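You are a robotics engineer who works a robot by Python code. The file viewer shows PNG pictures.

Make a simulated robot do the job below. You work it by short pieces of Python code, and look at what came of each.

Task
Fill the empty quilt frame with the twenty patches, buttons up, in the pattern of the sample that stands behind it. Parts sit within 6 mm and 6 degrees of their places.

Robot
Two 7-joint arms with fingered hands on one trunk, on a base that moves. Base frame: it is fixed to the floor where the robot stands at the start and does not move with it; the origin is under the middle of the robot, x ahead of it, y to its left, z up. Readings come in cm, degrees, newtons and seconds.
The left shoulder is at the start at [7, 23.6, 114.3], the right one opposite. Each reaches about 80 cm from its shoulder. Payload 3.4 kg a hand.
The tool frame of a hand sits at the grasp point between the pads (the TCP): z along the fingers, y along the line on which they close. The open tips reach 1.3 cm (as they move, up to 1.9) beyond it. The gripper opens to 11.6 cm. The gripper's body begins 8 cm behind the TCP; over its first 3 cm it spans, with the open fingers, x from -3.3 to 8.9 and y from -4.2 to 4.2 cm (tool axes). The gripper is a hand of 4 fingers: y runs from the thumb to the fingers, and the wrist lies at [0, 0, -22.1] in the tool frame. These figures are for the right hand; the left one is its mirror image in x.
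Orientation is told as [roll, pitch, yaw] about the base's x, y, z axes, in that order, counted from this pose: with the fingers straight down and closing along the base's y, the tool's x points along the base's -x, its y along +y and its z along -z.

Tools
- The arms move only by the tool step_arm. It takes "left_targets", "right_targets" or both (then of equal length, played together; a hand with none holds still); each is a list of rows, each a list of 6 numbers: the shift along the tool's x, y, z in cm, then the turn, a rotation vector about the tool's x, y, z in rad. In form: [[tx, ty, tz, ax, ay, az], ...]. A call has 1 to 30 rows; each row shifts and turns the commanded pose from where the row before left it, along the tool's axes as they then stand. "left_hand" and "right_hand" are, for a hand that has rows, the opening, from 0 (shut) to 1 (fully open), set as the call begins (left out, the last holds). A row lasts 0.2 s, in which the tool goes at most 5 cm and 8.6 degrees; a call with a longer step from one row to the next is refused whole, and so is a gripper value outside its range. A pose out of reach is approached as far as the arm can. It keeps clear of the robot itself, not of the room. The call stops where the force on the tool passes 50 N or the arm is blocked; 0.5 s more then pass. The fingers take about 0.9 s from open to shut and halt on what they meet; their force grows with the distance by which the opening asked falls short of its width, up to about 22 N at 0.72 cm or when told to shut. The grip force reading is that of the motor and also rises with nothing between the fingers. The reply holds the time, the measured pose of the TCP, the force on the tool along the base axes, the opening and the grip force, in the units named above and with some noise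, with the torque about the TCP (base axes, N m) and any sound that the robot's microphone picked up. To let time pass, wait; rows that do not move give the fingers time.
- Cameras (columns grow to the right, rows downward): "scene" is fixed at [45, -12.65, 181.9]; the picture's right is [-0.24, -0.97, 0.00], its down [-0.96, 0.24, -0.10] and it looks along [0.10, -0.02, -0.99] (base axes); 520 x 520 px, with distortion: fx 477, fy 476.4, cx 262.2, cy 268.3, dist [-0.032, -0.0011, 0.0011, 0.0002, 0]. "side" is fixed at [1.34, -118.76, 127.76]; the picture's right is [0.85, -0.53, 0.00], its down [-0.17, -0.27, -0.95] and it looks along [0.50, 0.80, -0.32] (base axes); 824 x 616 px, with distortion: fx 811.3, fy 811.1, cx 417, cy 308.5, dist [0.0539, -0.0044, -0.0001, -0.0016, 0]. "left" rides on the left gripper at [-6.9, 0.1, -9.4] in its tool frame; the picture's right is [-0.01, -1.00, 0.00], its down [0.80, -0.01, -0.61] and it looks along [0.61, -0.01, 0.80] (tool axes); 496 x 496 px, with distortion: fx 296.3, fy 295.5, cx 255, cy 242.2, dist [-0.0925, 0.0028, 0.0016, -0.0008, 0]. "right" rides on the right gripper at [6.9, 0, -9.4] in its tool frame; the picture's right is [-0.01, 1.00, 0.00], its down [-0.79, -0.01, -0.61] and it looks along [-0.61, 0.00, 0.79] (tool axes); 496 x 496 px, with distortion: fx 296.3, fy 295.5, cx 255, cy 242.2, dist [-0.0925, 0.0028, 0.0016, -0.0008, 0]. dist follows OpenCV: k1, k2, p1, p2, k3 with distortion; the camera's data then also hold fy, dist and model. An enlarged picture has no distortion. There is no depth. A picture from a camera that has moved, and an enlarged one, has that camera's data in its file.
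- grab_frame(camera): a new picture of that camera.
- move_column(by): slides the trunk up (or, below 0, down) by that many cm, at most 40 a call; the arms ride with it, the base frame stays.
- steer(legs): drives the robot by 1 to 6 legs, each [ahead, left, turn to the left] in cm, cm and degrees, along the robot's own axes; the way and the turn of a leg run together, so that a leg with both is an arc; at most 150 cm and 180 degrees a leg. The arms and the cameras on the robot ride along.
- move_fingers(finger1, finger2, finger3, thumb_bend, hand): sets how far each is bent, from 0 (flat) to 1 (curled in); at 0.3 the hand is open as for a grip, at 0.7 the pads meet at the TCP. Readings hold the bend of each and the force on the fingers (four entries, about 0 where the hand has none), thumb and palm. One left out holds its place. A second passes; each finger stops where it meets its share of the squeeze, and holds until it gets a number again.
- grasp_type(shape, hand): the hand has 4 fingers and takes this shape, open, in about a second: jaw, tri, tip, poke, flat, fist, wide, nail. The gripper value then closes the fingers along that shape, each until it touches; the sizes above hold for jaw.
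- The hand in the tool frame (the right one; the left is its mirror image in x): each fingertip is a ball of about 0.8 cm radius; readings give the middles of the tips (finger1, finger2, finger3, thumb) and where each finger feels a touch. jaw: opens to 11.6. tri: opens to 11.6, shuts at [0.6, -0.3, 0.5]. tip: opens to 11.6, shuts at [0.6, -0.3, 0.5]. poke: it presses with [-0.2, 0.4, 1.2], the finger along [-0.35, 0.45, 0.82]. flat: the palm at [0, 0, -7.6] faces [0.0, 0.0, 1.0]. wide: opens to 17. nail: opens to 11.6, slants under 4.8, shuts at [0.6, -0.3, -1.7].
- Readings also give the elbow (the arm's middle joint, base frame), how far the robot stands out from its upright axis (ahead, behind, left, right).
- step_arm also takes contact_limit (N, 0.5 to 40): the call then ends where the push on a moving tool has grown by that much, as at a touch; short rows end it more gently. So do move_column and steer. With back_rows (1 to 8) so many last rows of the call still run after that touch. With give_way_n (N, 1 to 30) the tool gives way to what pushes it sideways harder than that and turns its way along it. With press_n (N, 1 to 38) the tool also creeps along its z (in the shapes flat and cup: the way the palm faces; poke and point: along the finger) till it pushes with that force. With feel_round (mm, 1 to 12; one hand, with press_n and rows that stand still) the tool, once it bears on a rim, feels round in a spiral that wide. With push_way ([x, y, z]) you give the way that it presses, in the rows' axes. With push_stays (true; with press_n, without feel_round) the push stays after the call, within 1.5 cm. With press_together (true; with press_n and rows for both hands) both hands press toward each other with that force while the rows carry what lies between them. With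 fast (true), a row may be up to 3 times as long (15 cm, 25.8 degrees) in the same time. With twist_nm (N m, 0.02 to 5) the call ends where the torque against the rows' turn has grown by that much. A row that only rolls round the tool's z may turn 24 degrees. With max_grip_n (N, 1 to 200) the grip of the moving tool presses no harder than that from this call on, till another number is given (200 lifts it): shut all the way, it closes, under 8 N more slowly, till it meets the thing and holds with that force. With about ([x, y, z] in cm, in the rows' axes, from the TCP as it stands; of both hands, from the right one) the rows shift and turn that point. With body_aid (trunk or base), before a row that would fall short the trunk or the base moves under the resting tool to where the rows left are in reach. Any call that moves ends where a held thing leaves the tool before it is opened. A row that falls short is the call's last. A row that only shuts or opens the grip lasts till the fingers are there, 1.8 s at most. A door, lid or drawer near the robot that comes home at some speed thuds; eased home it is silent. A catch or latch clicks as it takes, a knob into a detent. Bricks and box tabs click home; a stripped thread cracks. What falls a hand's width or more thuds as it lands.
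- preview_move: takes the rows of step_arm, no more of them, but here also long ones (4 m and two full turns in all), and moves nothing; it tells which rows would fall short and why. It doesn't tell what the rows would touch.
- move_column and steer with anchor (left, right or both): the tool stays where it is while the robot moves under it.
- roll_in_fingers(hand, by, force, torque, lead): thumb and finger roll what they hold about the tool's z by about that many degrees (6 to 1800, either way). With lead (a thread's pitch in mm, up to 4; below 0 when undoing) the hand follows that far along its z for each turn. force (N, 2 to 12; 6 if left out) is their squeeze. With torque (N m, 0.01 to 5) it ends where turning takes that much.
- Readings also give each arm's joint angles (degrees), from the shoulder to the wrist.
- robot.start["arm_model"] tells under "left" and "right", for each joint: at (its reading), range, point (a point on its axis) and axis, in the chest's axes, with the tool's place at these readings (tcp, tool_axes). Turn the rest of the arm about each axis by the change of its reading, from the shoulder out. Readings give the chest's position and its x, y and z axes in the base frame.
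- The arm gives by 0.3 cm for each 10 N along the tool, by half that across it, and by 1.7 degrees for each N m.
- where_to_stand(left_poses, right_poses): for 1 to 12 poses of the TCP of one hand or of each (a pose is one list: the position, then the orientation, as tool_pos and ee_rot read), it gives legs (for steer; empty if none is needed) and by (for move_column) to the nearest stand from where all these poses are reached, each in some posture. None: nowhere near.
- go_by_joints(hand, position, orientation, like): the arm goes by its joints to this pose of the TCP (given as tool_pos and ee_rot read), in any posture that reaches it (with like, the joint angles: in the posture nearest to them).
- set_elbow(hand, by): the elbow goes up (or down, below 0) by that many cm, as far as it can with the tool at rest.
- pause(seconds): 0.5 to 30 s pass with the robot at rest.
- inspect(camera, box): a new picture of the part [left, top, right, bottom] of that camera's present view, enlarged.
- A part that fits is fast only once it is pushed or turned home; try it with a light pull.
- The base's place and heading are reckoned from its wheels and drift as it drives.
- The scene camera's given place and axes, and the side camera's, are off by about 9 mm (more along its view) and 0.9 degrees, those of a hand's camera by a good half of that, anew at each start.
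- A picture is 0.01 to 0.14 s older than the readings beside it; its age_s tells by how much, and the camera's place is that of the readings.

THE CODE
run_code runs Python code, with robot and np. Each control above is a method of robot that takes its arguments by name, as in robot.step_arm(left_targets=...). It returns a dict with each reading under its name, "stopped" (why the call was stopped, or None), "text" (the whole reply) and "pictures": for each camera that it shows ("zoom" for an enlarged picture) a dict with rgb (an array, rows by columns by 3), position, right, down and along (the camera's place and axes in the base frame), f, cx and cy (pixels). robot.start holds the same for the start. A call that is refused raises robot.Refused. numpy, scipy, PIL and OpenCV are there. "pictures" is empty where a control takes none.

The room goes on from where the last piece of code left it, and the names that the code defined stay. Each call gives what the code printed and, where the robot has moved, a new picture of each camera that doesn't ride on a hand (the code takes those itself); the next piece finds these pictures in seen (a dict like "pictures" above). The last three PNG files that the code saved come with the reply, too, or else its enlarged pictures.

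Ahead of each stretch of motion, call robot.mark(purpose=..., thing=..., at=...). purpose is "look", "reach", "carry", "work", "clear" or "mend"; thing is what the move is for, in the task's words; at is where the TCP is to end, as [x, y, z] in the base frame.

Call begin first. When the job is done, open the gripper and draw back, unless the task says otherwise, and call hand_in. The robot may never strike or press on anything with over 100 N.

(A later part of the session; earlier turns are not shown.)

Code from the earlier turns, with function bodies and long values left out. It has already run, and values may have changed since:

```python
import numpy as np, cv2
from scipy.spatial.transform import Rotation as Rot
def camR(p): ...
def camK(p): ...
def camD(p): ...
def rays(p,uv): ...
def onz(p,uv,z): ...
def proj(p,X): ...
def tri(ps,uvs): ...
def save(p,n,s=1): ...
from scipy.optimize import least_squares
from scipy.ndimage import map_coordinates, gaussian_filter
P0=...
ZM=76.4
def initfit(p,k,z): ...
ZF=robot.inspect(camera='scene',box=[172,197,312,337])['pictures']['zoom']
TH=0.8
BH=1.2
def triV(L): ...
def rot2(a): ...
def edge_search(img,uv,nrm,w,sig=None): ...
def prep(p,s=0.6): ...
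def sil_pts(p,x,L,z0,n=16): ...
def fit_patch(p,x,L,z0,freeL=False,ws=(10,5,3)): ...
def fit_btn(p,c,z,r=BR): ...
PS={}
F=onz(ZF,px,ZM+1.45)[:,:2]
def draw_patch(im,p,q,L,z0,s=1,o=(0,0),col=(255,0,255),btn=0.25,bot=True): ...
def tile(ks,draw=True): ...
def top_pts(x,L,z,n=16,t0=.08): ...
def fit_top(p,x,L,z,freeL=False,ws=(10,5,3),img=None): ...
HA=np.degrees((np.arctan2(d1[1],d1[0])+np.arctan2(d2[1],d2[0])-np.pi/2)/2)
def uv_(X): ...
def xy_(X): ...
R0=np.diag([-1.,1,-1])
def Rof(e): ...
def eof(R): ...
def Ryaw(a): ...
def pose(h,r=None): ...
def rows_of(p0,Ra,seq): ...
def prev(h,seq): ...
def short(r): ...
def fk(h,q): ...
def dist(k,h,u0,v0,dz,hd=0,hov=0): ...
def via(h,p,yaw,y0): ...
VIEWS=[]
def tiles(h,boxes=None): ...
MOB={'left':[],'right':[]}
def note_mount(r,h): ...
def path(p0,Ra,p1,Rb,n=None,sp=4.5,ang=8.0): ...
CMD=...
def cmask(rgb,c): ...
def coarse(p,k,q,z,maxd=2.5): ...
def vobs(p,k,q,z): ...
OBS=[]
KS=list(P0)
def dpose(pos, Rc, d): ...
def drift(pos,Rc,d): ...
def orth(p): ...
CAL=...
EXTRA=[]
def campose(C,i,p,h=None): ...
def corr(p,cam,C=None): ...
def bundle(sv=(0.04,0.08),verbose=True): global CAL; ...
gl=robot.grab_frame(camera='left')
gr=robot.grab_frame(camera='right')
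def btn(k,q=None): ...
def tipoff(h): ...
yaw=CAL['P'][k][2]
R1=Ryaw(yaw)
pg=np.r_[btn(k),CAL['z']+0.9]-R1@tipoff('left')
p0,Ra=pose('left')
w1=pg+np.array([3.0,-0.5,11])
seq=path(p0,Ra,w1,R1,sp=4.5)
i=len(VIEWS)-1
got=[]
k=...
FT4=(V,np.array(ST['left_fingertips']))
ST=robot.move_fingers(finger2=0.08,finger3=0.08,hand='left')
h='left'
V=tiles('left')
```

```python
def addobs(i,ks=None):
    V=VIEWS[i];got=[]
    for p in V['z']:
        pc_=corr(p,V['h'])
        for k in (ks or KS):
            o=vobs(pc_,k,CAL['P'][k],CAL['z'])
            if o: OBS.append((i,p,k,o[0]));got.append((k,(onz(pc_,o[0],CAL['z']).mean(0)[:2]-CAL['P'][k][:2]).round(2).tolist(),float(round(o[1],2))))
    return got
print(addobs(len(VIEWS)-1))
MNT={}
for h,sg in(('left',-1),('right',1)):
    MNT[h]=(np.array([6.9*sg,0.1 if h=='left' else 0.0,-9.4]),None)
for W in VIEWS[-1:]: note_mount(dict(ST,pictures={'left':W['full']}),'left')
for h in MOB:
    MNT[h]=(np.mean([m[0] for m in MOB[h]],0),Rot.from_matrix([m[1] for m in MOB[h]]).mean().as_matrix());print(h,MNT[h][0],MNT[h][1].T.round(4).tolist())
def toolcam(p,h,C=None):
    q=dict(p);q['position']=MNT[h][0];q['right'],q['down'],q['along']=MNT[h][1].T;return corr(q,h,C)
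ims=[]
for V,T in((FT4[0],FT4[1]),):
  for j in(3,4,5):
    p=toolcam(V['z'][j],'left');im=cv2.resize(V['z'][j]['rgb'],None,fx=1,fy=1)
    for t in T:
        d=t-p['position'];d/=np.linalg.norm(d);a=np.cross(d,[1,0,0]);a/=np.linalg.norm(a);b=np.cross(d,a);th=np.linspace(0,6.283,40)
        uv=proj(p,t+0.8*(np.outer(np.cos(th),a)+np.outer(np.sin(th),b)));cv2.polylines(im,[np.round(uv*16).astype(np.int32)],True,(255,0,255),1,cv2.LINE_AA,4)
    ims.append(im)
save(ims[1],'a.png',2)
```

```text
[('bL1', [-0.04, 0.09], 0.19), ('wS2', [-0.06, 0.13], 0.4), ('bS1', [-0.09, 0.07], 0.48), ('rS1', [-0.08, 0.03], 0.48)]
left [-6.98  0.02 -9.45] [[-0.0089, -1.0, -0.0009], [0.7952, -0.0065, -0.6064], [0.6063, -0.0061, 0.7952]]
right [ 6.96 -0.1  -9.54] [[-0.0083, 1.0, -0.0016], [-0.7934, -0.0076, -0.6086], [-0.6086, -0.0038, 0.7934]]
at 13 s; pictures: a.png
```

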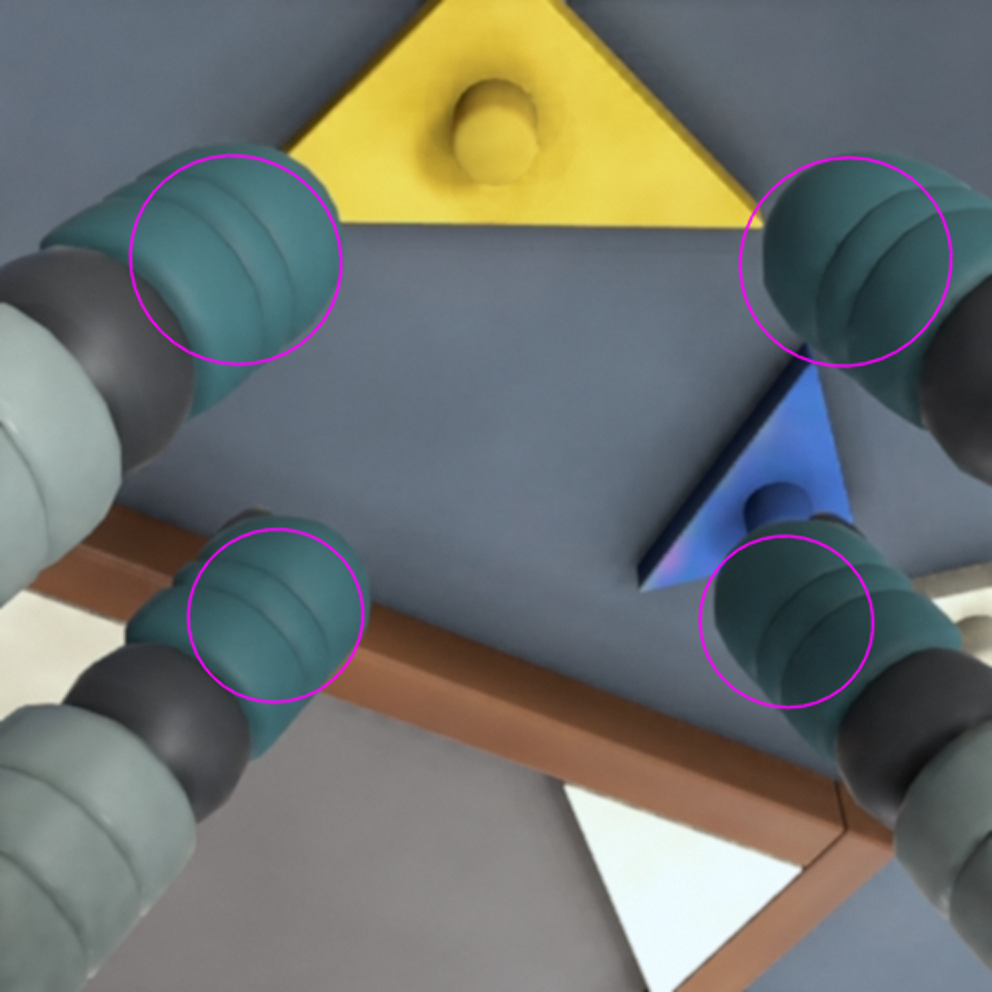

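```python
CAL['F']=np.r_[F[:4].mean(0),HA,9.76*1.02,6.41*1.02,CAL['z']+0.65]   # x,y,yaw,half,leg,z
def corner_q(Fr,j):
    a=Fr[2]+45+90*j;d=Fr[3]*2**.5-Fr[4]*2**.5/3;return np.r_[Fr[:2]+rot2(a)@[d,0],a]
def verts(C,k):
    if k[1]=='C':
        q=corner_q(C['F'],int(k[2]));return np.c_[triV(C['F'][4])@rot2(q[2]).T+q[:2],np.full(3,C['F'][5])]
    q=C['P'][k];return np.c_[triV(C['L'][int(k[1]=='L')])@rot2(q[2]).T+q[:2],np.full(3,C['z'])]
def addcorners(i,pics,cam):
    got=[]
    for p in pics:
        pc_=corr(p,cam)
        for j in range(4):
            k='wC%d'%j;q=corner_q(CAL['F'],j);o=vobs(pc_,k,q,CAL['F'][5])
            if o: OBS.append((i,p,k,o[0]));got.append((k,(onz(pc_,o[0],CAL['F'][5]).mean(0)[:2]-q[:2]).round(2).tolist(),float(round(o[1],2))))
    return got
LEG={'S':4.59,'L':6.5,'C':6.5}
print(addcorners(-1,[ZF],'scene'))
for i,V in enumerate(VIEWS): print(i,addcorners(i,V['z'],V['h']))
def bundle(sv=(0.06,0.1),verbose=True):
    global CAL
    nv=len(VIEWS)
    x0=np.r_[CAL['scene'],CAL['side'],CAL['drift'],CAL['left'],CAL['right'],CAL['z'],CAL['L'],np.concatenate([CAL['P'][k] for k in KS]),CAL['F'],np.concatenate([CAL['V'].get(i,np.zeros(6)) for i in range(nv)])]
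    def un(x): return dict(scene=x[:6],side=x[6:12],drift=x[12:15],left=x[15:21],right=x[21:27],z=x[27],L=x[28:30],P={k:x[30+3*j:33+3*j] for j,k in enumerate(KS)},F=x[90:96],V={i:x[96+6*i:102+6*i] for i in range(nv)})
    pc={}
    for o in OBS: pc.setdefault(o[0],o[1])
    def res(x,det=False):
        C=un(x);cp={i:campose(C,i,p) for i,p in pc.items()};out=[];VV={k:verts(C,k) for k in set(o[2] for o in OBS)}
        for i,p,k,uv in OBS:
            c=(VV[k]-cp[i][0])@cp[i][1].T;e=c[:,:2]/c[:,2:]*p['f']+[p['cx'],p['cy']]-uv
            m=e.mean(0);sg=0.4 if i==-1 else 3.0 if i==-2 else 0.6
            out.append(np.r_[m/sg,((e-m)/(sg*2.5)).ravel()])
        if det: return out
        pr=[C['scene']/[.5,.5,.8,.5,.5,.5],C['side']/[.5,.5,.8,.5,.5,.5],C['drift']/[.5,.5,.5],C['left']/.33,C['right']/.33,[(C['F'][5]-C['z']-0.65)/0.15]]+[C['V'][i]/np.repeat(sv,3) for i in range(nv)]+[f(C) for f in EXTRA]
        return np.concatenate(out+pr)
    s=least_squares(res,x0,loss='soft_l1',f_scale=2.0,max_nfev=25);CAL=un(s.x);sd=un(np.sqrt(np.diag(np.linalg.inv(s.jac.T@s.jac))))
    LEG.update(S=CAL['L'][0],L=CAL['L'][1],C=CAL['F'][4])
    if verbose:
        for k in('left','right','z','L','F'): print(k,np.round(CAL[k],3).tolist(),'+-',np.round(sd[k],2))
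        d=res(s.x,True)
        for i in pc: print(i,'rms',round(float(np.sqrt(np.mean([e[:2]**2 for e,o in zip(d,OBS) if o[0]==i]))),2),CAL['V'].get(i,''))
        print([f(CAL) for f in EXTRA])
    return sd
def tipcon(h,p,X,uv,sg):
    def f(C):
        q=toolcam(p,h,C);c=(np.array(X)-q['position'])@camR(q).T;return (c[:2]/c[2]*p['f']+[p['cx'],p['cy']]-uv)*c[2]/p['f']/np.array(sg)
    return f
T=FT4[1];p=FT4[0]['z'][4]
EXTRA=[tipcon('left',p,(T[0]+T[3])/2,np.array([551.5,251])/2-.25,(.04,.07)),tipcon('left',p,(T[1]+T[2])/2,np.array([542,602])/2-.25,(.04,.09))]
sd=bundle();print(CAL['P']['yL1'],sd['P']['yL1'])
```

```text
[('wC0', [-0.09, 0.15], 0.08), ('wC1', [-0.0, 0.16], 0.09), ('wC2', [-0.02, 0.26], 0.06), ('wC3', [-0.11, 0.25], 0.04)]
0 [('wC0', [-0.18, 0.2], 0.07), ('wC1', [-0.12, 0.23], 0.07)]
1 [('wC3', [-0.09, 0.28], 0.06)]
2 []
3 []
4 []
5 []
left [-0.279, -0.375, -0.087, -0.441, 0.555, -0.053] +- [0.03 0.06 0.13 0.1  0.08 0.1 ]
right [0.057, 0.171, -0.921, 0.126, 0.071, 0.191] +- [0.19 0.2  0.14 0.21 0.21 0.17]
z 76.69 +- 0.14
L [4.58, 6.486] +- [0.01 0.02]
F [56.844, -10.938, -24.04, 9.865, 6.514, 77.457] +- [0.12 0.07 0.12 0.03 0.03 0.15]
-1 rms 0.15 
0 rms 0.27 [-0.04 -0.01 -0.02  0.01 -0.02  0.01]
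1 rms 0.23 [ 0.    0.01 -0.02  0.01  0.01  0.02]
2 rms 0.19 [ 0.01  0.03 -0.01 -0.1   0.01 -0.04]
-2 rms 0.26 
3 rms 0.19 [-0.   -0.    0.01  0.03 -0.03  0.01]
4 rms 0.14 [ 0.05 -0.02  0.1  -0.    0.1   0.06]
5 rms 0.23 [-0.01  0.01 -0.05  0.01  0.   -0.03]
[array([ 0.04, -0.48]), array([-0.27,  0.38])]
[ 79.28 -15.52   3.76] [0.1  0.06 0.32]
at 13 s; pictures: none, as the robot has not moved
```

```python
def pinch(h): return np.array([1.9 if h=='right' else -1.9,0,0.51])
def campose_tcp(h,p):
    Rw=orth(p).T@MNT[h][1].T;return np.array(p['position'])-Rw@MNT[h][0],Rw
def est(h):
    p=robot.grab_frame(camera=h)['pictures'][h];a,Ra=campose_tcp(h,p);b,Rb=pose(h)
    return (a+b)/2,Rot.from_matrix([Ra,Rb]).mean().as_matrix()
def info(h):
    print('t',ST['t'],ST['stopped'],'tcp',ST[h+'_tool_pos'],ST[h+'_ee_rot'],'F',ST[h+'_ft_force'],'ff',ST[h+'_finger forces'],'bend',ST[h+'_bend'],'tips',ST[h+'_fingertips'],'q',ST[h+'_joint angles'])
h='left';k='yL1';q=CAL['P'][k];R1=Ryaw(q[2]);pg=np.r_[btn(k),CAL['z']+0.88]-R1@pinch(h)
p0,Ra=CMD[h];print(p0,est(h)[0])
w=pg+[0,0,2.0];seq=path(p0,Ra,w,R1,sp=3.2)
robot.mark(purpose='reach',thing='large yellow patch',at=pg.tolist())
ST=robot.step_arm(left_targets=rows_of(p0,Ra,seq));CMD[h]=(w,R1);info(h);print(w,est(h)[0],eof(est(h)[1]))
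V=tiles(h,[[105,40,405,340],[0,0,200,200],[296,0,496,200],[296,148,496,348],[0,148,200,348]]);print(addobs(len(VIEWS)-1));save(V['z'][0],'a.png',2)
```

```text
[ 82.09 -15.89  88.83] [ 81.87 -15.78  89.03]
t 14.6 None tcp [77.47, -15.4, 80.12] [0.1, 0.1, 3.8] F [0.2, -0.5, 0.5] ff [0.0, 0.0, 0.0, 0.0, 0.1, 0.0] bend [0.59, 0.07, 0.07, 0.59] tips [[-1.87, 2.33, 0.54], [1.86, 8.58, -0.55], [1.89, -8.69, -0.58], [-1.92, -2.37, 0.51]] q [65.3, 11.0, -91.8, 62.2, -109.0, 73.2, -8.0]
[ 77.75 -15.62  80.08] [ 77.44 -15.35  80.14] [0.12 0.13 3.87]
[('yL1', [-0.07, 0.01], 0.57), ('bS1', [-0.07, 0.05], 0.58)]
at 15 s; pictures: scene, side, a.png
```

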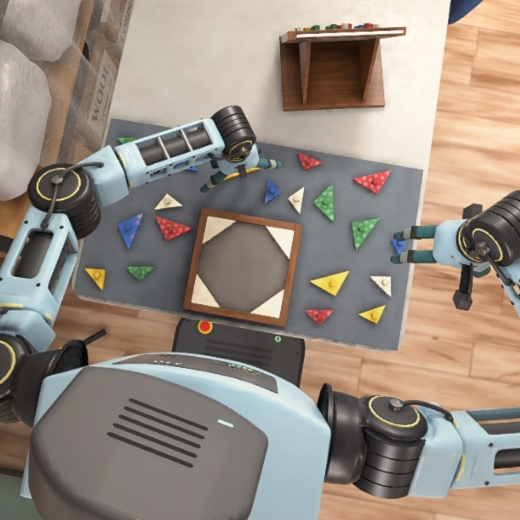

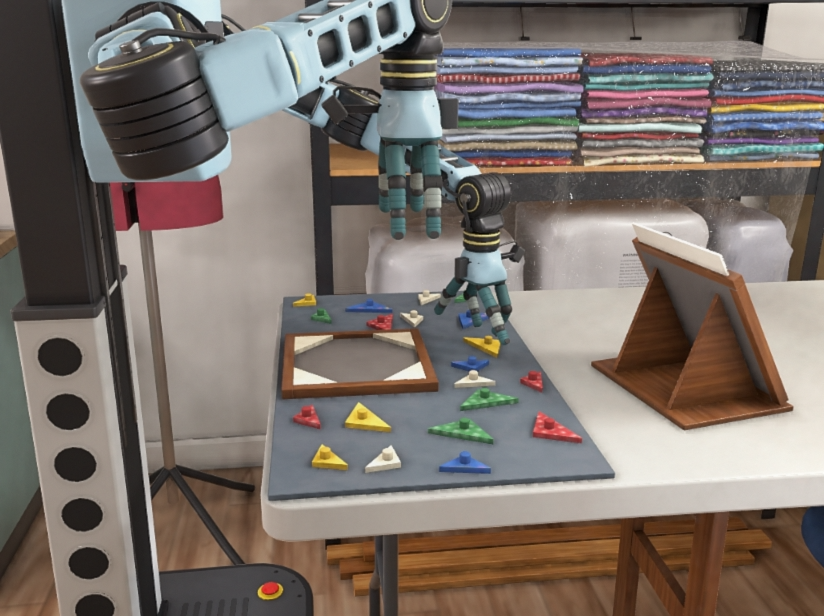

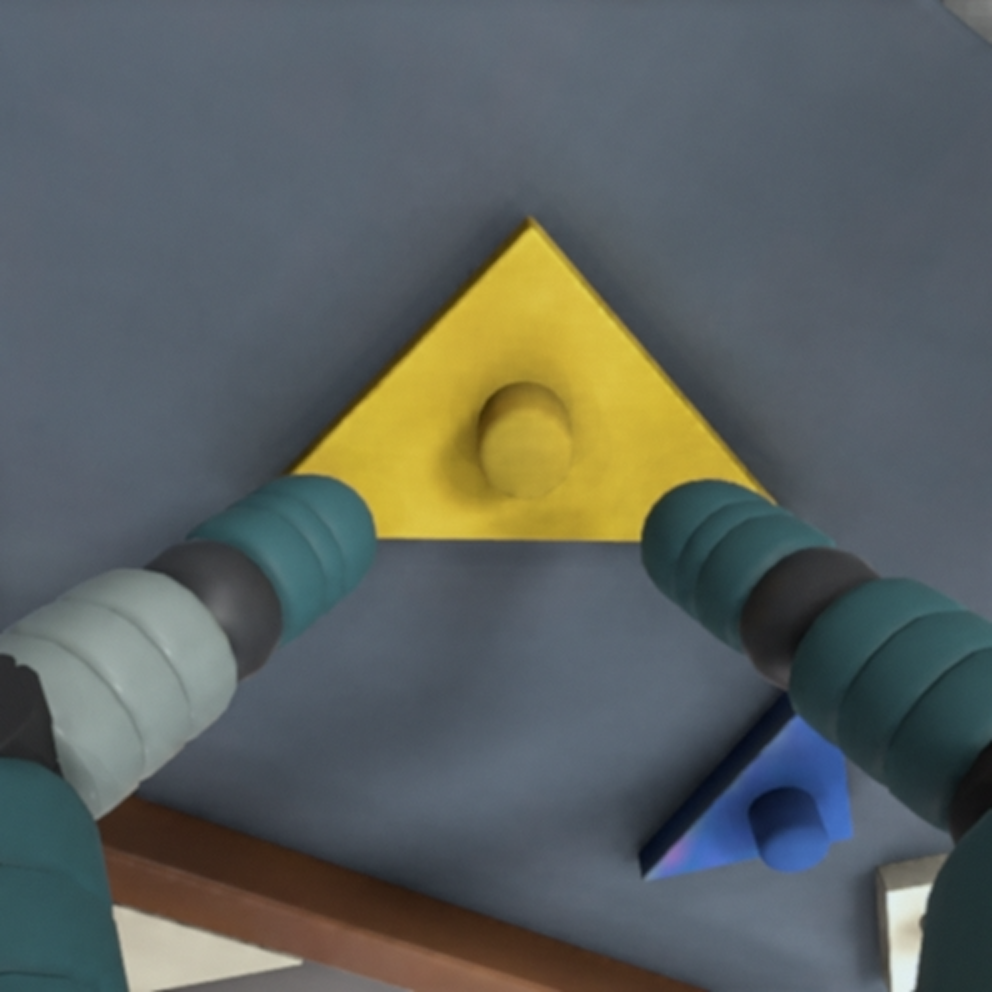

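```python
def samp(img,Q): return np.stack([map_coordinates(img[...,c],[Q[...,1],Q[...,0]],order=1,mode='nearest') for c in range(img.shape[2])],-1)
def inner_edge(img,uv,nr,w,frac=0.45,mins=14):
    s=np.arange(-w-1.5,w+1.51,0.25);P=uv[:,None,:]+s[None,:,None]*nr[:,None,:];tg=np.c_[-nr[:,1],nr[:,0]]
    val=sum(samp(img,P+o*tg[:,None,:]) for o in(-1.5,0,1.5))/3
    g=np.linalg.norm(val[:,8:]-val[:,:-8],axis=-1);ss=s[4:-4];off=np.zeros(len(uv));ok=np.zeros(len(uv),bool)
    for j in range(len(uv)):
        gj=g[j];pk=np.where((gj[1:-1]>=gj[:-2])&(gj[1:-1]>gj[2:])&(gj[1:-1]>max(mins,frac*gj.max())))[0]+1
        if len(pk):
            ii=pk[0];a,b=max(0,ii-4),min(len(ss),ii+5);ww=np.clip(gj[a:b]-0.85*gj[ii],0,None)+1e-9;off[j]=(ww*ss[a:b]).sum()/ww.sum();ok[j]=True
    return uv+off[:,None]*nr,ok
def R6(q): return Rot.from_euler('xy',q[4:6],degrees=True).as_matrix()@Rot.from_euler('z',q[2],degrees=True).as_matrix()
def w6(q,loc): return loc@R6(q).T+[q[0],q[1],q[3]]       # q = x,y,yaw,ztop,rx,ry
def locpts(L,n=22): return top_pts(np.zeros(3),L,0.0,n,0.05)
def pj(cam,p,X):
    c=(X-cam[0])@cam[1].T;return c[:,:2]/np.maximum(c[:,2:],0.5)*p['f']+[p['cx'],p['cy']]
def hullpts(q,k,what):
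    L=LEG[k[1]]
    if what=='body': V=triV(L);return w6(q,np.vstack([np.c_[V,np.zeros(3)],np.c_[V,np.full(3,-TH)]]))
    th=np.linspace(0,6.283,12,endpoint=False);c=np.c_[0.0572*L+0.72*np.cos(th),0.72*np.sin(th)]
    return w6(q,np.vstack([np.c_[c,np.zeros(12)],np.c_[c,np.full(12,BH)]]))
def tealmask(rgb):
    hsv=cv2.cvtColor(rgb,cv2.COLOR_RGB2HSV_FULL).astype(float);H=hsv[...,0]*360/256
    m=((H>163)&(H<200)&(hsv[...,1]>0.3*255)).astype(np.uint8);return cv2.dilate(cv2.morphologyEx(m,cv2.MORPH_OPEN,np.ones((5,5),np.uint8)),np.ones((7,7),np.uint8))>0
def jfit(pics,cam0,objs,csig,ws=(0.2,0.12,0.07),held=None,hand=True):
    # objs: key -> (q6 prior, sigma6); cam0=(pos,Rc); csig=(cm,deg) ; ws in cm
    ks=list(objs);pre=[(p,prep(p,0.7),{c:cmask(p['rgb'],c) for c in set(k[0] for k in ks)},tealmask(p['rgb']) if hand else np.zeros(p['rgb'].shape[:2],bool)) for p in pics]
    idx={};x=[0.]*6
    for k in ks:
        fr=np.where(np.array(objs[k][1])>0)[0];idx[k]=(fr,np.arange(len(x),len(x)+len(fr)));x+=[0.]*len(fr)
    x=np.array(x);sig=np.concatenate([np.repeat(csig,3) if len(csig)==2 else csig]+[np.array(objs[k][1],float)[idx[k][0]] for k in ks])
    def un(x):
        Q={}
        for k in ks: q=np.array(objs[k][0],float);q[idx[k][0]]+=x[idx[k][1]];Q[k]=q
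        Rw=Rot.from_rotvec(np.radians(x[3:6])).as_matrix();return (cam0[0]+x[:3],cam0[1]@Rw.T),Q
    LP={k:locpts(LEG[k[1]]) for k in ks}
    for w in ws:
        cam,Q=un(x);M=[]
        for ip,(p,img,cm,teal) in enumerate(pre):
            Hh,W=teal.shape;occ=teal.astype(np.uint8);occh=None
            def fill(o,X):
                if ((X-cam[0])@cam[1][2]).min()>1:
                    hl=cv2.convexHull(np.clip(pj(cam,p,X),-5000,5000).astype(np.int32));cv2.fillConvexPoly(o,hl,1);cv2.polylines(o,[hl],True,1,7)
            for k in ks:
                if k[1]!='C' and (held is None or k==held): fill(occ,hullpts(Q[k],k,'btn'))
            occh=occ.copy()
            if held:
                for k in ks:
                    if k[1]!='C': fill(occ,hullpts(Q[k],k,'btn'))
                fill(occ,hullpts(Q[held],held,'body'))
            for k in ks:
                loc,dr=LP[k];X=w6(Q[k],loc);dep=(X-cam[0])@cam[1][2];uv=pj(cam,p,X)
                ok=(dep>2)&(uv[:,0]>10)&(uv[:,1]>10)&(uv[:,0]<W-11)&(uv[:,1]<Hh-11)
                if not ok.any(): continue
                t=pj(cam,p,w6(Q[k],loc+0.05*dr))-uv;t/=np.linalg.norm(t,axis=1,keepdims=True)+1e-9;nr=np.c_[t[:,1],-t[:,0]]
                inn=pj(cam,p,w6(Q[k],loc+0.1*np.c_[-dr[:,1],dr[:,0],dr[:,2]]))-uv;sc=np.abs((inn*nr).sum(1))/0.1;nr*=-np.sign((inn*nr).sum(1))[:,None]
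                ii=np.where(ok)[0];e,g=inner_edge(img,uv[ii],nr[ii],max(2.0,w*np.median(p['f']/dep[ii])))
                o=occh if k==held else occ
                def at(m,P): P=np.clip(np.round(P).astype(int),0,[W-1,Hh-1]);return m[P[:,1],P[:,0]]
                g&=(at(o,e)==0)&at(cm[k[0]],e-3*nr[ii])&(at(o,e+3*nr[ii])==0)
                if g.sum()>2: M.append((ip,k,loc[ii][g],e[g],nr[ii][g]))
        def res(x,det=False):
            cam,Q=un(x);r=[((pj(cam,pre[ip][0],w6(Q[k],loc))-e)*nr).sum(1)/0.9 for ip,k,loc,e,nr in M]
            if det: return r
            r=np.concatenate(r) if r else np.zeros(0);r=np.sign(r)*np.sqrt(np.log1p(r*r)*(1 if w<0.1 else 0)+2*(np.sqrt(1+r*r)-1)*(0 if w<0.1 else 1))
            return np.r_[r,x/sig]
        s=least_squares(res,x,max_nfev=15);x=s.x
    cam,Q=un(x);cov=np.linalg.inv(s.jac.T@s.jac);sd=np.sqrt(np.diag(cov));r=res(x,True);SDs={};N={}
    for k in ks:
        v=np.zeros(6);v[idx[k][0]]=sd[idx[k][1]];SDs[k]=v;rr=[a for a,m in zip(r,M) if m[1]==k]
        if rr: rr=np.concatenate(rr);N[k]=(len(rr),round(float(np.median(np.abs(rr))*.9),2))
    return dict(cam=cam,Q=Q,sd=SDs,N=N,dcam=x[:6],sdcam=sd[:6],M=M,pics=pics)
def overlay(J,ip=0,s=2,extra=()):
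    p=J['pics'][ip];im=cv2.resize(p['rgb'],None,fx=s,fy=s,interpolation=cv2.INTER_CUBIC)
    for k,q,col in [(k,q,(255,0,255)) for k,q in J['Q'].items()]+list(extra):
        X=w6(q,np.c_[triV(LEG[k[1]]),np.zeros(3)])
        if ((X-J['cam'][0])@J['cam'][1][2]).min()>1: cv2.polylines(im,[np.round(((pj(J['cam'],p,X)+.5)*s-.5)*16).astype(np.int32)],True,col,1,cv2.LINE_AA,4)
    for i,k,loc,e,nr in J['M']:
        if i==ip:
            for u in e: cv2.circle(im,tuple(np.round((u+.5)*s-.5).astype(int).tolist()),1,(0,255,255),-1)
    return im
def handcam(h,P,R): 
    return dpose(P+R@MNT[h][0],(R@MNT[h][1]).T,CAL[h])
def q6(q,z): return np.r_[q[:3],z,0,0]
P,R=est(h);J=jfit([V['z'][0]],handcam(h,P,R),{k:(q6(CAL['P'][k],CAL['z']),[.3,.3,2,.3,0,0])},(1e-3,1e-3),ws=(.3,.15,.07))
print(J['Q'][k],CAL['P'][k],J['sd'][k],J['N']);im=overlay(J)
for X in(hullpts(J['Q'][k],k,'btn'),):
    for u in pj(J['cam'],V['z'][0],X): cv2.circle(im,tuple(np.round(u*2+.5).astype(int).tolist()),1,(255,0,0),-1)
save(im,'a.png')
```

```text
[ 79.29 -15.55   3.69  76.77   0.     0.  ] [ 79.28 -15.52   3.76] [0.01 0.01 0.18 0.03 0.   0.  ] {'yL1': (45, 0.12)}
at 15 s; pictures: a.png
```

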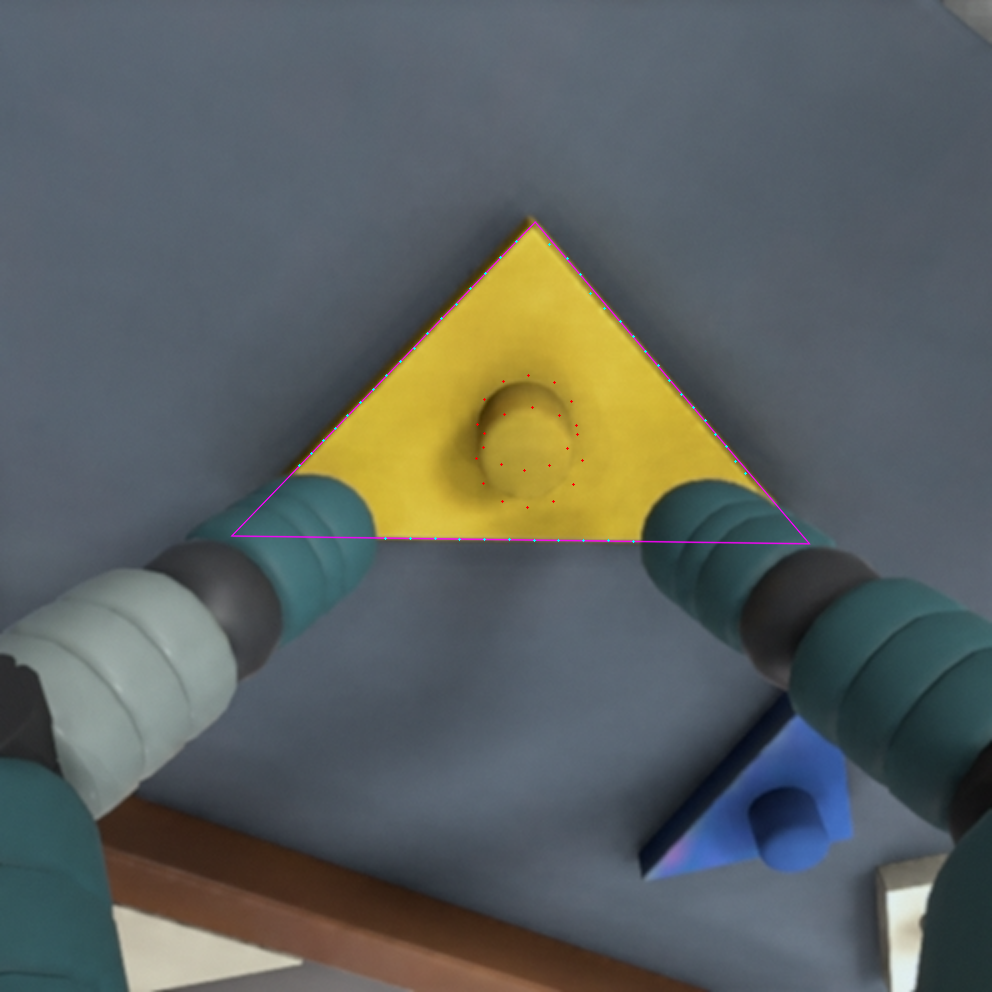

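```python
BH=1.12
def run(h,seq,**kw):
    # seq is in the commanded frame CMD[h]
    global ST
    ST=robot.step_arm(**{h+'_targets':rows_of(*CMD[h],seq)},**kw);CMD[h]=seq[-1];return ST
CMD[h]=(P,CMD[h][1])
qq=J['Q'][k];R1=Ryaw(qq[2]);pg=np.r_[btn(k,qq),qq[3]+0.82]-R@pinch(h);print(pg,P)
seq=[(np.r_[pg[:2],pg[2]+0.9],CMD[h][1]),(pg,CMD[h][1])]
run(h,seq,max_grip_n=6);info(h)
def zoom(h,box=(105,40,405,340)): return robot.inspect(camera=h,box=list(box))['pictures']['zoom']
P,R=est(h);z1=zoom(h);J=jfit([z1],handcam(h,P,R),{k:(qq,[.3,.3,2,.3,0,0])},(1e-3,1e-3),ws=(.2,.12,.07))
def inhand(k,q,P,R):
    b=w6(q,np.array([[0.0572*LEG[k[1]],0,0]]))[0];Rr=R.T@R6(q);return R.T@(b-P),eof(R.T@R6(q)@R0)
print(R.T@(w6(J['Q'][k],np.array([[0.0572*LEG['L'],0,0]]))[0]-P),J['N'])
save(z1,'a.png',1.5)
```

```text
[ 77.77 -15.66  78.11] [ 77.44 -15.35  80.14]
t 15.5 None tcp [77.65, -15.68, 78.18] [0.1, 0.1, 3.8] F [1.1, 0.3, 1.7] ff [0.5, 0.0, 0.1, 0.1, 0.0, 0.1] bend [0.59, 0.07, 0.07, 0.59] tips [[-1.87, 2.33, 0.54], [1.96, 8.6, -0.73], [1.93, -8.6, -0.75], [-1.92, -2.37, 0.51]] q [63.5, 7.9, -92.3, 55.9, -109.2, 70.8, -10.7]
[-1.91  0.08  1.42] {'yL1': (34, 0.12)}
at 15 s; pictures: scene, side, a.png
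```

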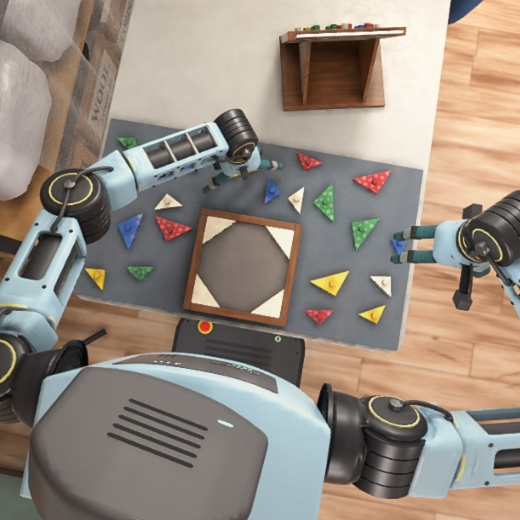

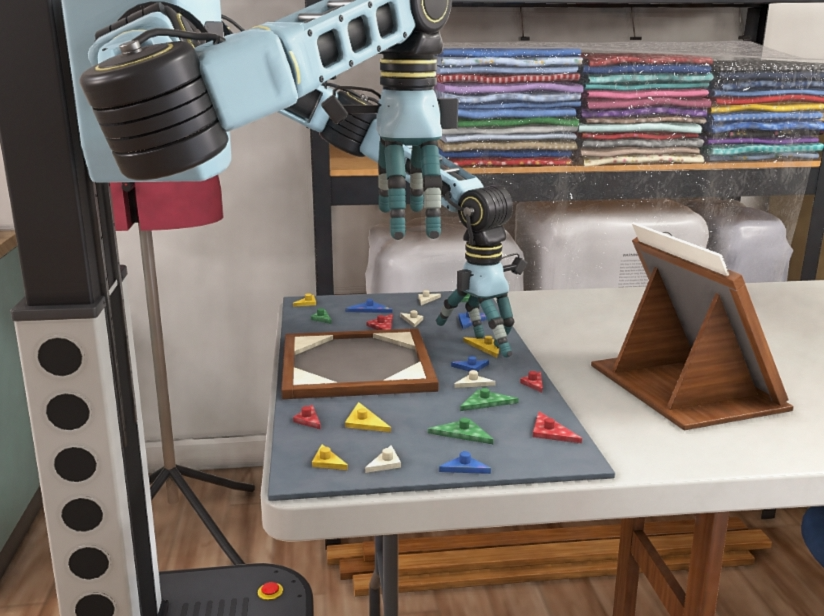

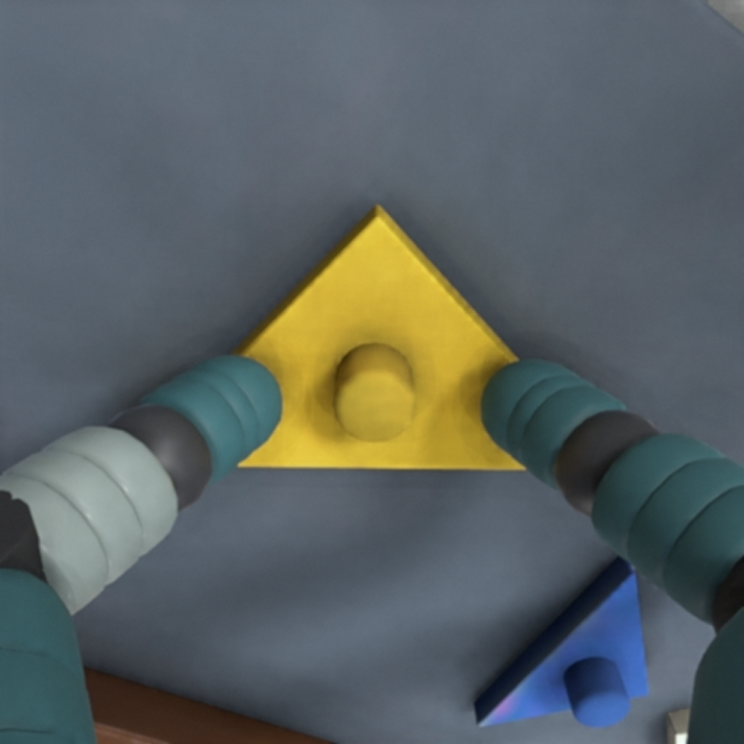

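```python
ST=robot.move_fingers(finger1=0.69,thumb_bend=0.69,finger2=0.0,finger3=0.0,hand=h);info(h);print(ST['left_gripper_force'],ST['left_finger_gap'],[l for l in ST['text'].split('\n') if 'touch' in l])
def inhand(k,q,P,R):
    b=w6(q,np.array([[0.0572*LEG[k[1]],0,0]]))[0];e=eof(R0@R.T@R6(q)@R0);return np.r_[R.T@(b-P),e[0],e[1],(e[2]+90)%180-90]
P,R=est(h);z1=zoom(h);J=jfit([z1],handcam(h,P,R),{k:(J['Q'][k],[.3,.3,4,.3,1,1])},(1e-3,1e-3),ws=(.25,.12,.07))
print(J['Q'][k],inhand(k,J['Q'][k],P,R),J['N'])
save(overlay(J),'a.png')
```

```text
t 16.5 None tcp [77.68, -15.81, 78.26] [-0.3, -0.2, 3.7] F [0.3, -1.1, 4.9] ff [0.0, 0.0, 0.1, 0.1, 4.8, 0.0] bend [0.6, 0.0, 0.0, 0.65] tips [[-1.89, 2.17, 0.58], [1.94, 9.2, -1.22], [1.95, -9.17, -1.19], [-1.93, -2.17, 0.77]] q [63.6, 8.2, -92.2, 56.4, -109.3, 70.6, -10.5]
2.6 2.77 ['left_touch: [-, -, -, [-1.77, -2.24, 1.62]]']
[ 79.22 -15.47   3.66  76.69   0.02  -0.03] [-1.92  0.25  1.6   0.29  0.08 -0.12] {'yL1': (34, 0.1)}
at 17 s; pictures: scene, side, a.png
```

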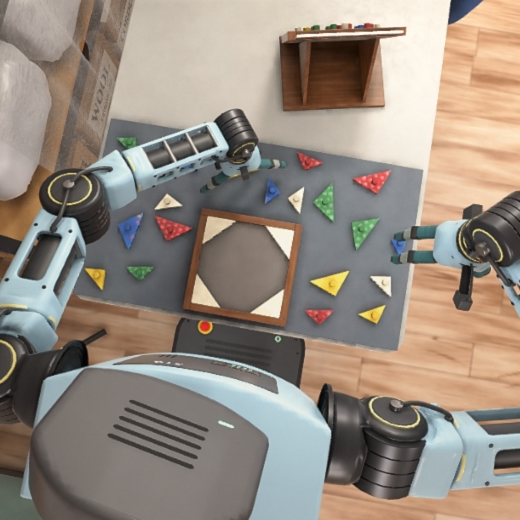

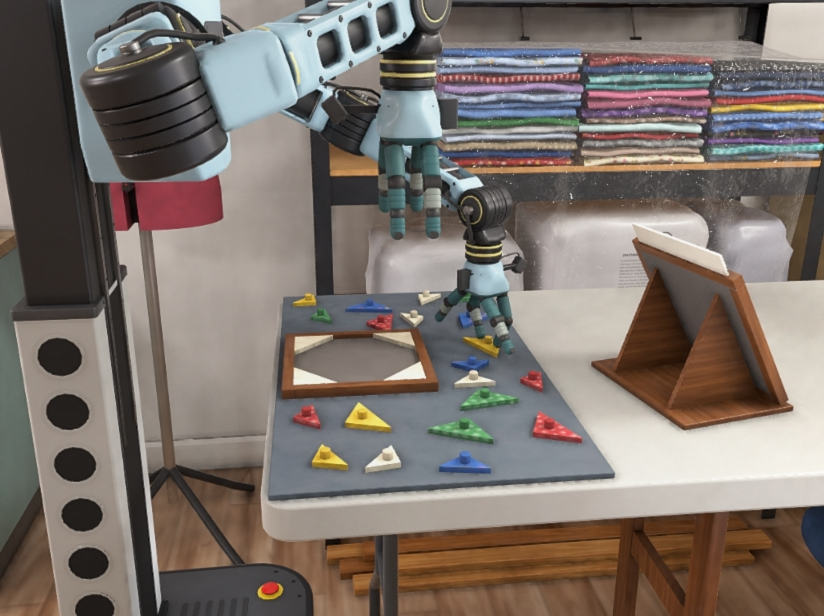

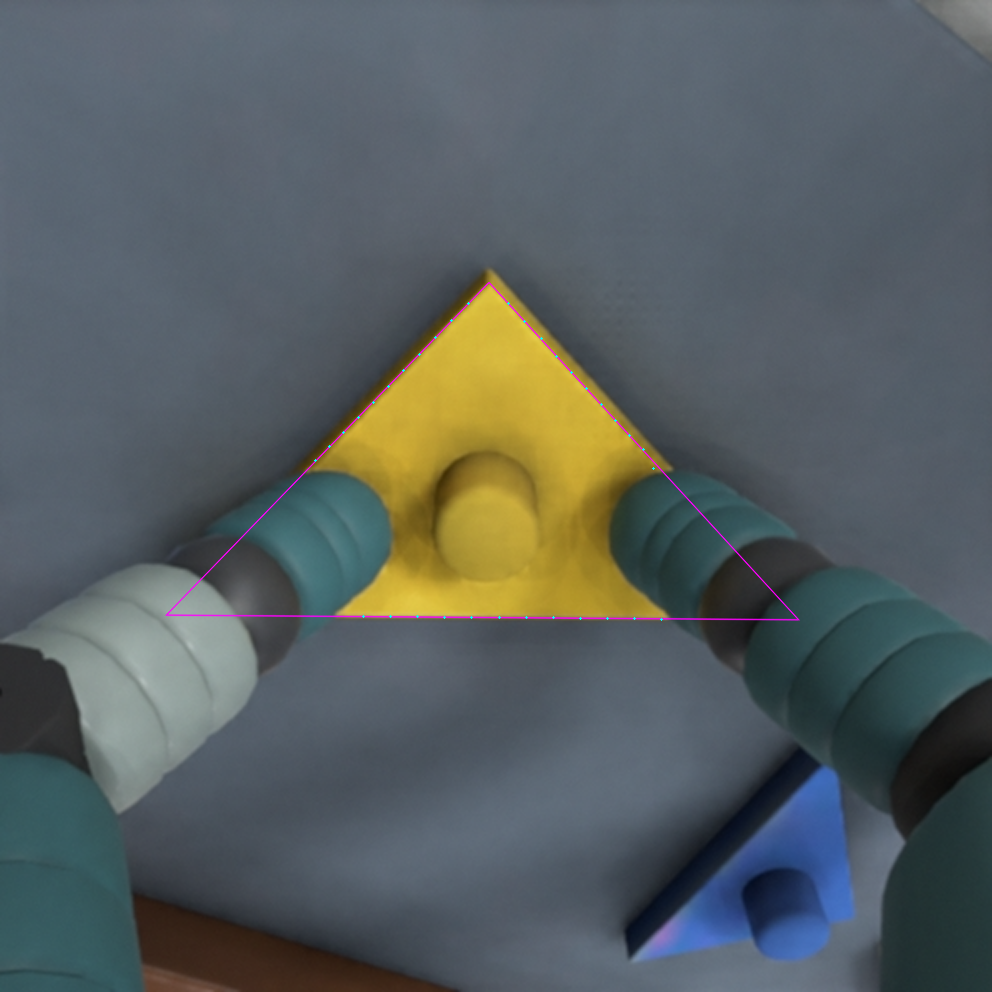

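```python
robot.mark(purpose='mend',thing='large yellow patch',at=(CMD[h][0]+[0,0,.17]).tolist())
run(h,[(CMD[h][0]+[0,0,0.17],CMD[h][1])]);info(h)
ST=robot.move_fingers(finger1=0.69,thumb_bend=0.69,hand=h);info(h);print(ST['left_gripper_force'],ST['left_finger_gap'],[l for l in ST['text'].split('\n') if 'touch' in l])
P,R=est(h);z1=zoom(h);J=jfit([z1],handcam(h,P,R),{k:(J['Q'][k],[.3,.3,4,.3,1,1])},(1e-3,1e-3),ws=(.25,.12,.07))
print(J['Q'][k],inhand(k,J['Q'][k],P,R),J['N'])
save(overlay(J,s=1.5),'a.png')
```

```text
t 17.3 None tcp [77.72, -15.68, 78.39] [0.0, 0.1, 3.8] F [0.3, -0.5, 0.3] ff [0.0, 0.0, 0.0, 0.1, 0.4, 0.0] bend [0.6, 0.0, 0.0, 0.66] tips [[-1.89, 2.17, 0.58], [1.94, 9.2, -1.22], [1.95, -9.17, -1.19], [-1.83, -1.81, 0.73]] q [63.7, 8.3, -92.2, 56.6, -109.2, 71.0, -10.4]
t 18.7 None tcp [77.71, -15.7, 78.4] [0.0, 0.1, 3.8] F [-0.1, 0.3, -0.4] ff [0.9, 0.0, 0.0, 0.0, 1.0, 0.0] bend [0.63, 0.0, 0.0, 0.69] tips [[-1.87, 1.81, 0.61], [1.94, 9.2, -1.22], [1.95, -9.17, -1.19], [-1.9, -0.97, 0.43]] q [63.7, 8.2, -92.2, 56.5, -109.1, 71.0, -10.5]
0.8 1.27 ['left_touch: [[-1.91, 1.15, 0.59], -, -, [-1.96, -0.33, 0.53]]']
[ 79.21 -15.23   3.95  76.78  -0.03  -0.16] [-1.92  0.39  1.59 -0.05 -0.27  0.13] {'yL1': (35, 0.1)}
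at 19 s; pictures: scene, side, a.png
```

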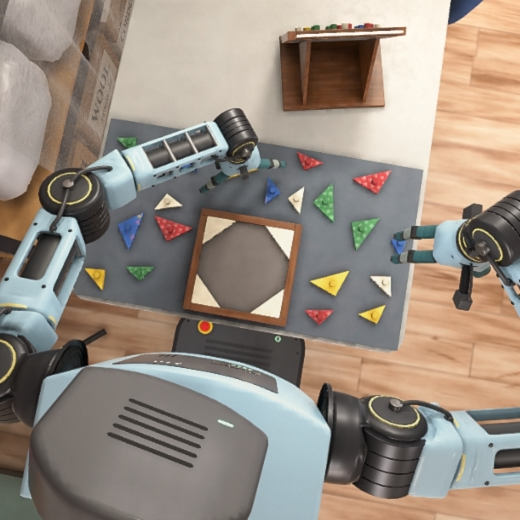

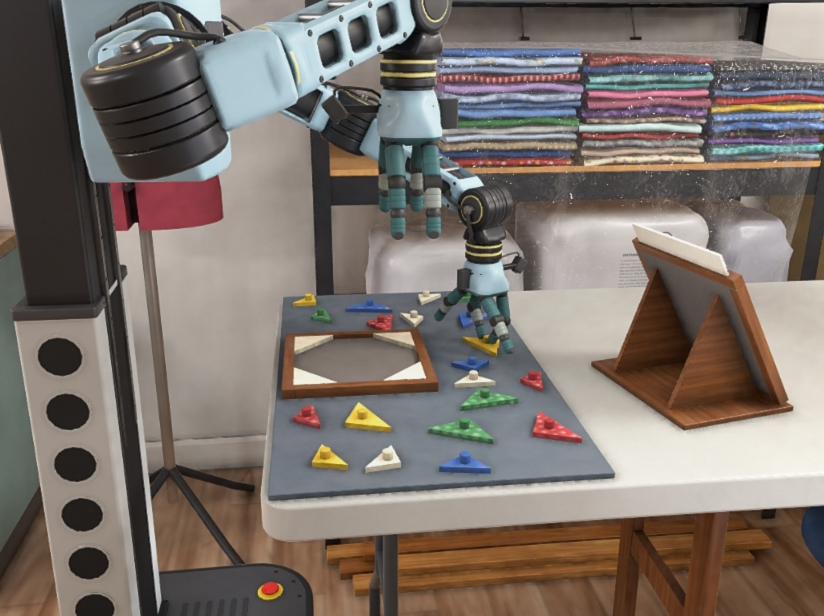

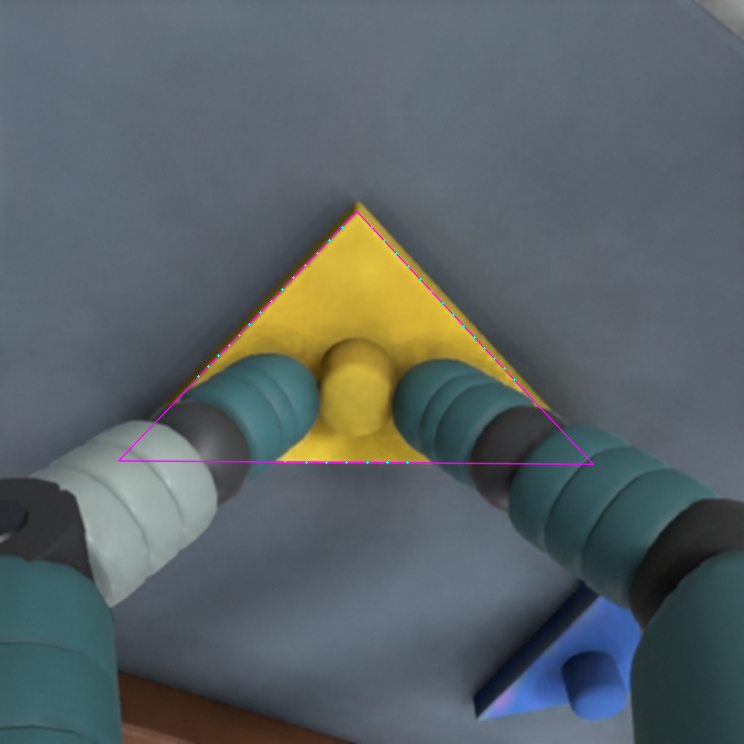

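```python
def rx(p,n):
    for _ in range(n): p=np.array([p[1],-p[0]])
    return p
def slot(kind,col,g=0.02):
    # sample frame: X right, Y up (far). red is the base case, each next colour is turned a quarter clockwise; whites: r=top,g=right,y=near,b=left
    n='rgyb'.index(col);Fr=CAL['F'];Hf=Fr[3];LS,LL=CAL['L'];c=Hf-(Fr[4]+LL)/2-g*0.7
    if kind=='A': apex,al,L=np.array([-c,c]),-45,LL
    if kind=='W': apex,al,L=np.array([0,Hf-g-LS/2**.5]),-90,LS
    if kind=='C': apex,al,L=np.array([-(Hf-g-LS/2**.5)+0.05,c-g-LS/2**.5]),-90,LS
    if kind=='B': apex,al,L=np.array([-c+0.06,Hf-LL-0.08]),-135,LL
    if kind=='D': apex,al,L=np.array([0,0.06]),-90,LS
    cen=rx(apex-rot2(al)@[L*2**.5/3,0],n);al-=90*n
    return np.r_[Fr[:2]+rot2(Fr[2])@[cen[1],-cen[0]],Fr[2]+al-90,Fr[5],0,0]
def wrap(a): return (a+180)%360-180
YAW={'left':3.74,'right':-23.8}
def arc(h,p1,yaw1,ztr,up=1.8,dn=1.2,sp=4.4):
    # pinch-point path: straight up, across at TCP height ztr, straight down
    p0,Ra=CMD[h];y0=YAW[h];pn=pinch(h);a=p0+Ra@pn;b=p1+Ryaw(yaw1)@pn;zt=ztr-pn[2];seq=[]
    D=np.linalg.norm((b-a)[:2]);need=max(D/sp,abs(yaw1-y0)/8.2);m=int(np.ceil(need+1.1));m=max(m,3)
    wts=np.ones(m);wts[0]=wts[-1]=0.45;s=np.cumsum(wts)/wts.sum()
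    pts=[]
    if up>0: pts.append((np.r_[a[:2],min(zt,a[2]+up)],y0))
    for i,t in enumerate(s):
        z=zt if i<m-1 else (b[2]+dn if dn>0 else b[2])
        pts.append((np.r_[a[:2]+(b-a)[:2]*t,z],y0+(yaw1-y0)*t))
    if dn>0: pts.append((b,yaw1))
    return [(p-Ryaw(y)@pn,Ryaw(y)) for p,y in pts]
def check(h,seq):
    r=robot.preview_move(**{h+'_targets':rows_of(*CMD[h],seq)});ok='every row is in reach' in r['text']
    if not ok: print('PREVIEW',short(r))
    return ok
def held_rel(q,P,R): return R.T@(np.r_[q[:2],q[3]]-P),R.T@R6(q)
def held_q(rel,P,R):
    c=P+R@rel[0];Rm=R@rel[1];e=Rot.from_matrix(Rm).as_euler('zxy',degrees=True);return np.array([c[0],c[1],e[0],c[2],e[1],e[2]])
REL=held_rel(J['Q'][k],P,R)
def tcp_for(h,tq,rel,yaw0):
    dy=held_q(rel,np.zeros(3),Ryaw(yaw0))[2];y=yaw0+wrap(tq[2]-dy);return np.r_[tq[:2],tq[3]]-Ryaw(y)@rel[0],y
PL={}   # placed patches: key -> (q6, sigma)
CMD[h]=(P,CMD[h][1]);tq=slot('A','y');print(tq,uv_(tq[:2]),tq[2]-HA)
t0=tq.copy();t0[:2]+=rot2(tq[2])@[0.35,0];t0[3]+=1.15
p1,y1=tcp_for(h,t0,REL,YAW[h]);seq=arc(h,p1,y1,81.9,up=2.0,dn=0.9);print(p1,y1,len(seq))
if check(h,seq):
    robot.mark(purpose='carry',thing='large yellow patch',at=(p1-[0,0,1.15]).tolist());run(h,seq,max_grip_n=14);YAW[h]=y1;info(h)
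    def statics(sg=1.0):
        o={'wC%d'%j:(q6(corner_q(CAL['F'],j),CAL['F'][5]),[0]*6) for j in range(4)}
        for kk,(q,s_) in PL.items(): o[kk]=(q,s_)
        return o
    P,R=est(h);pics=[zoom(h),zoom(h,(0,0,300,300)),zoom(h,(196,0,496,300))]
    o=statics();o[k]=(held_q(REL,P,R),[.3,.3,3,.3,2,2])
    J=jfit(pics,handcam(h,P,R),o,(.2,.2,.15,.15,.15,.4),ws=(.35,.2,.12,.07),held=k);print(J['dcam'],J['sdcam'],J['N'],J['Q'][k]-tq,J['sd'][k])
    save(overlay(J),'a.png')
```

```text
[  49.56  -13.73 -339.04   77.46    0.      0.  ] [50.88  7.5 ] -315.17079019336364
[ 48.58 -14.51  80.2 ] 20.82685213850828 10
t 21.3 None tcp [48.52, -14.61, 80.28] [0.0, 0.0, 20.7] F [0.5, -0.8, 0.0] ff [1.6, 0.0, 0.0, 0.0, 1.7, 0.0] bend [0.62, 0.0, 0.0, 0.7] tips [[-1.93, 1.84, 0.73], [1.94, 9.2, -1.22], [1.95, -9.17, -1.19], [-1.89, -0.79, 0.48]] q [54.1, 4.7, -102.5, 102.5, -128.6, 84.8, 58.1]
[ 0.1   0.01 -0.08  0.03  0.1   0.04] [0.04 0.05 0.01 0.14 0.11 0.1 ] {'wC1': (12, 0.24), 'wC2': (82, 0.05), 'wC3': (7, 0.28), 'yL1': (102, 0.08)} [  0.5    0.12 359.76   1.21  -1.49  -1.75] [0.03 0.02 0.22 0.06 1.01 0.89]
at 21 s; pictures: scene, side, a.png
```

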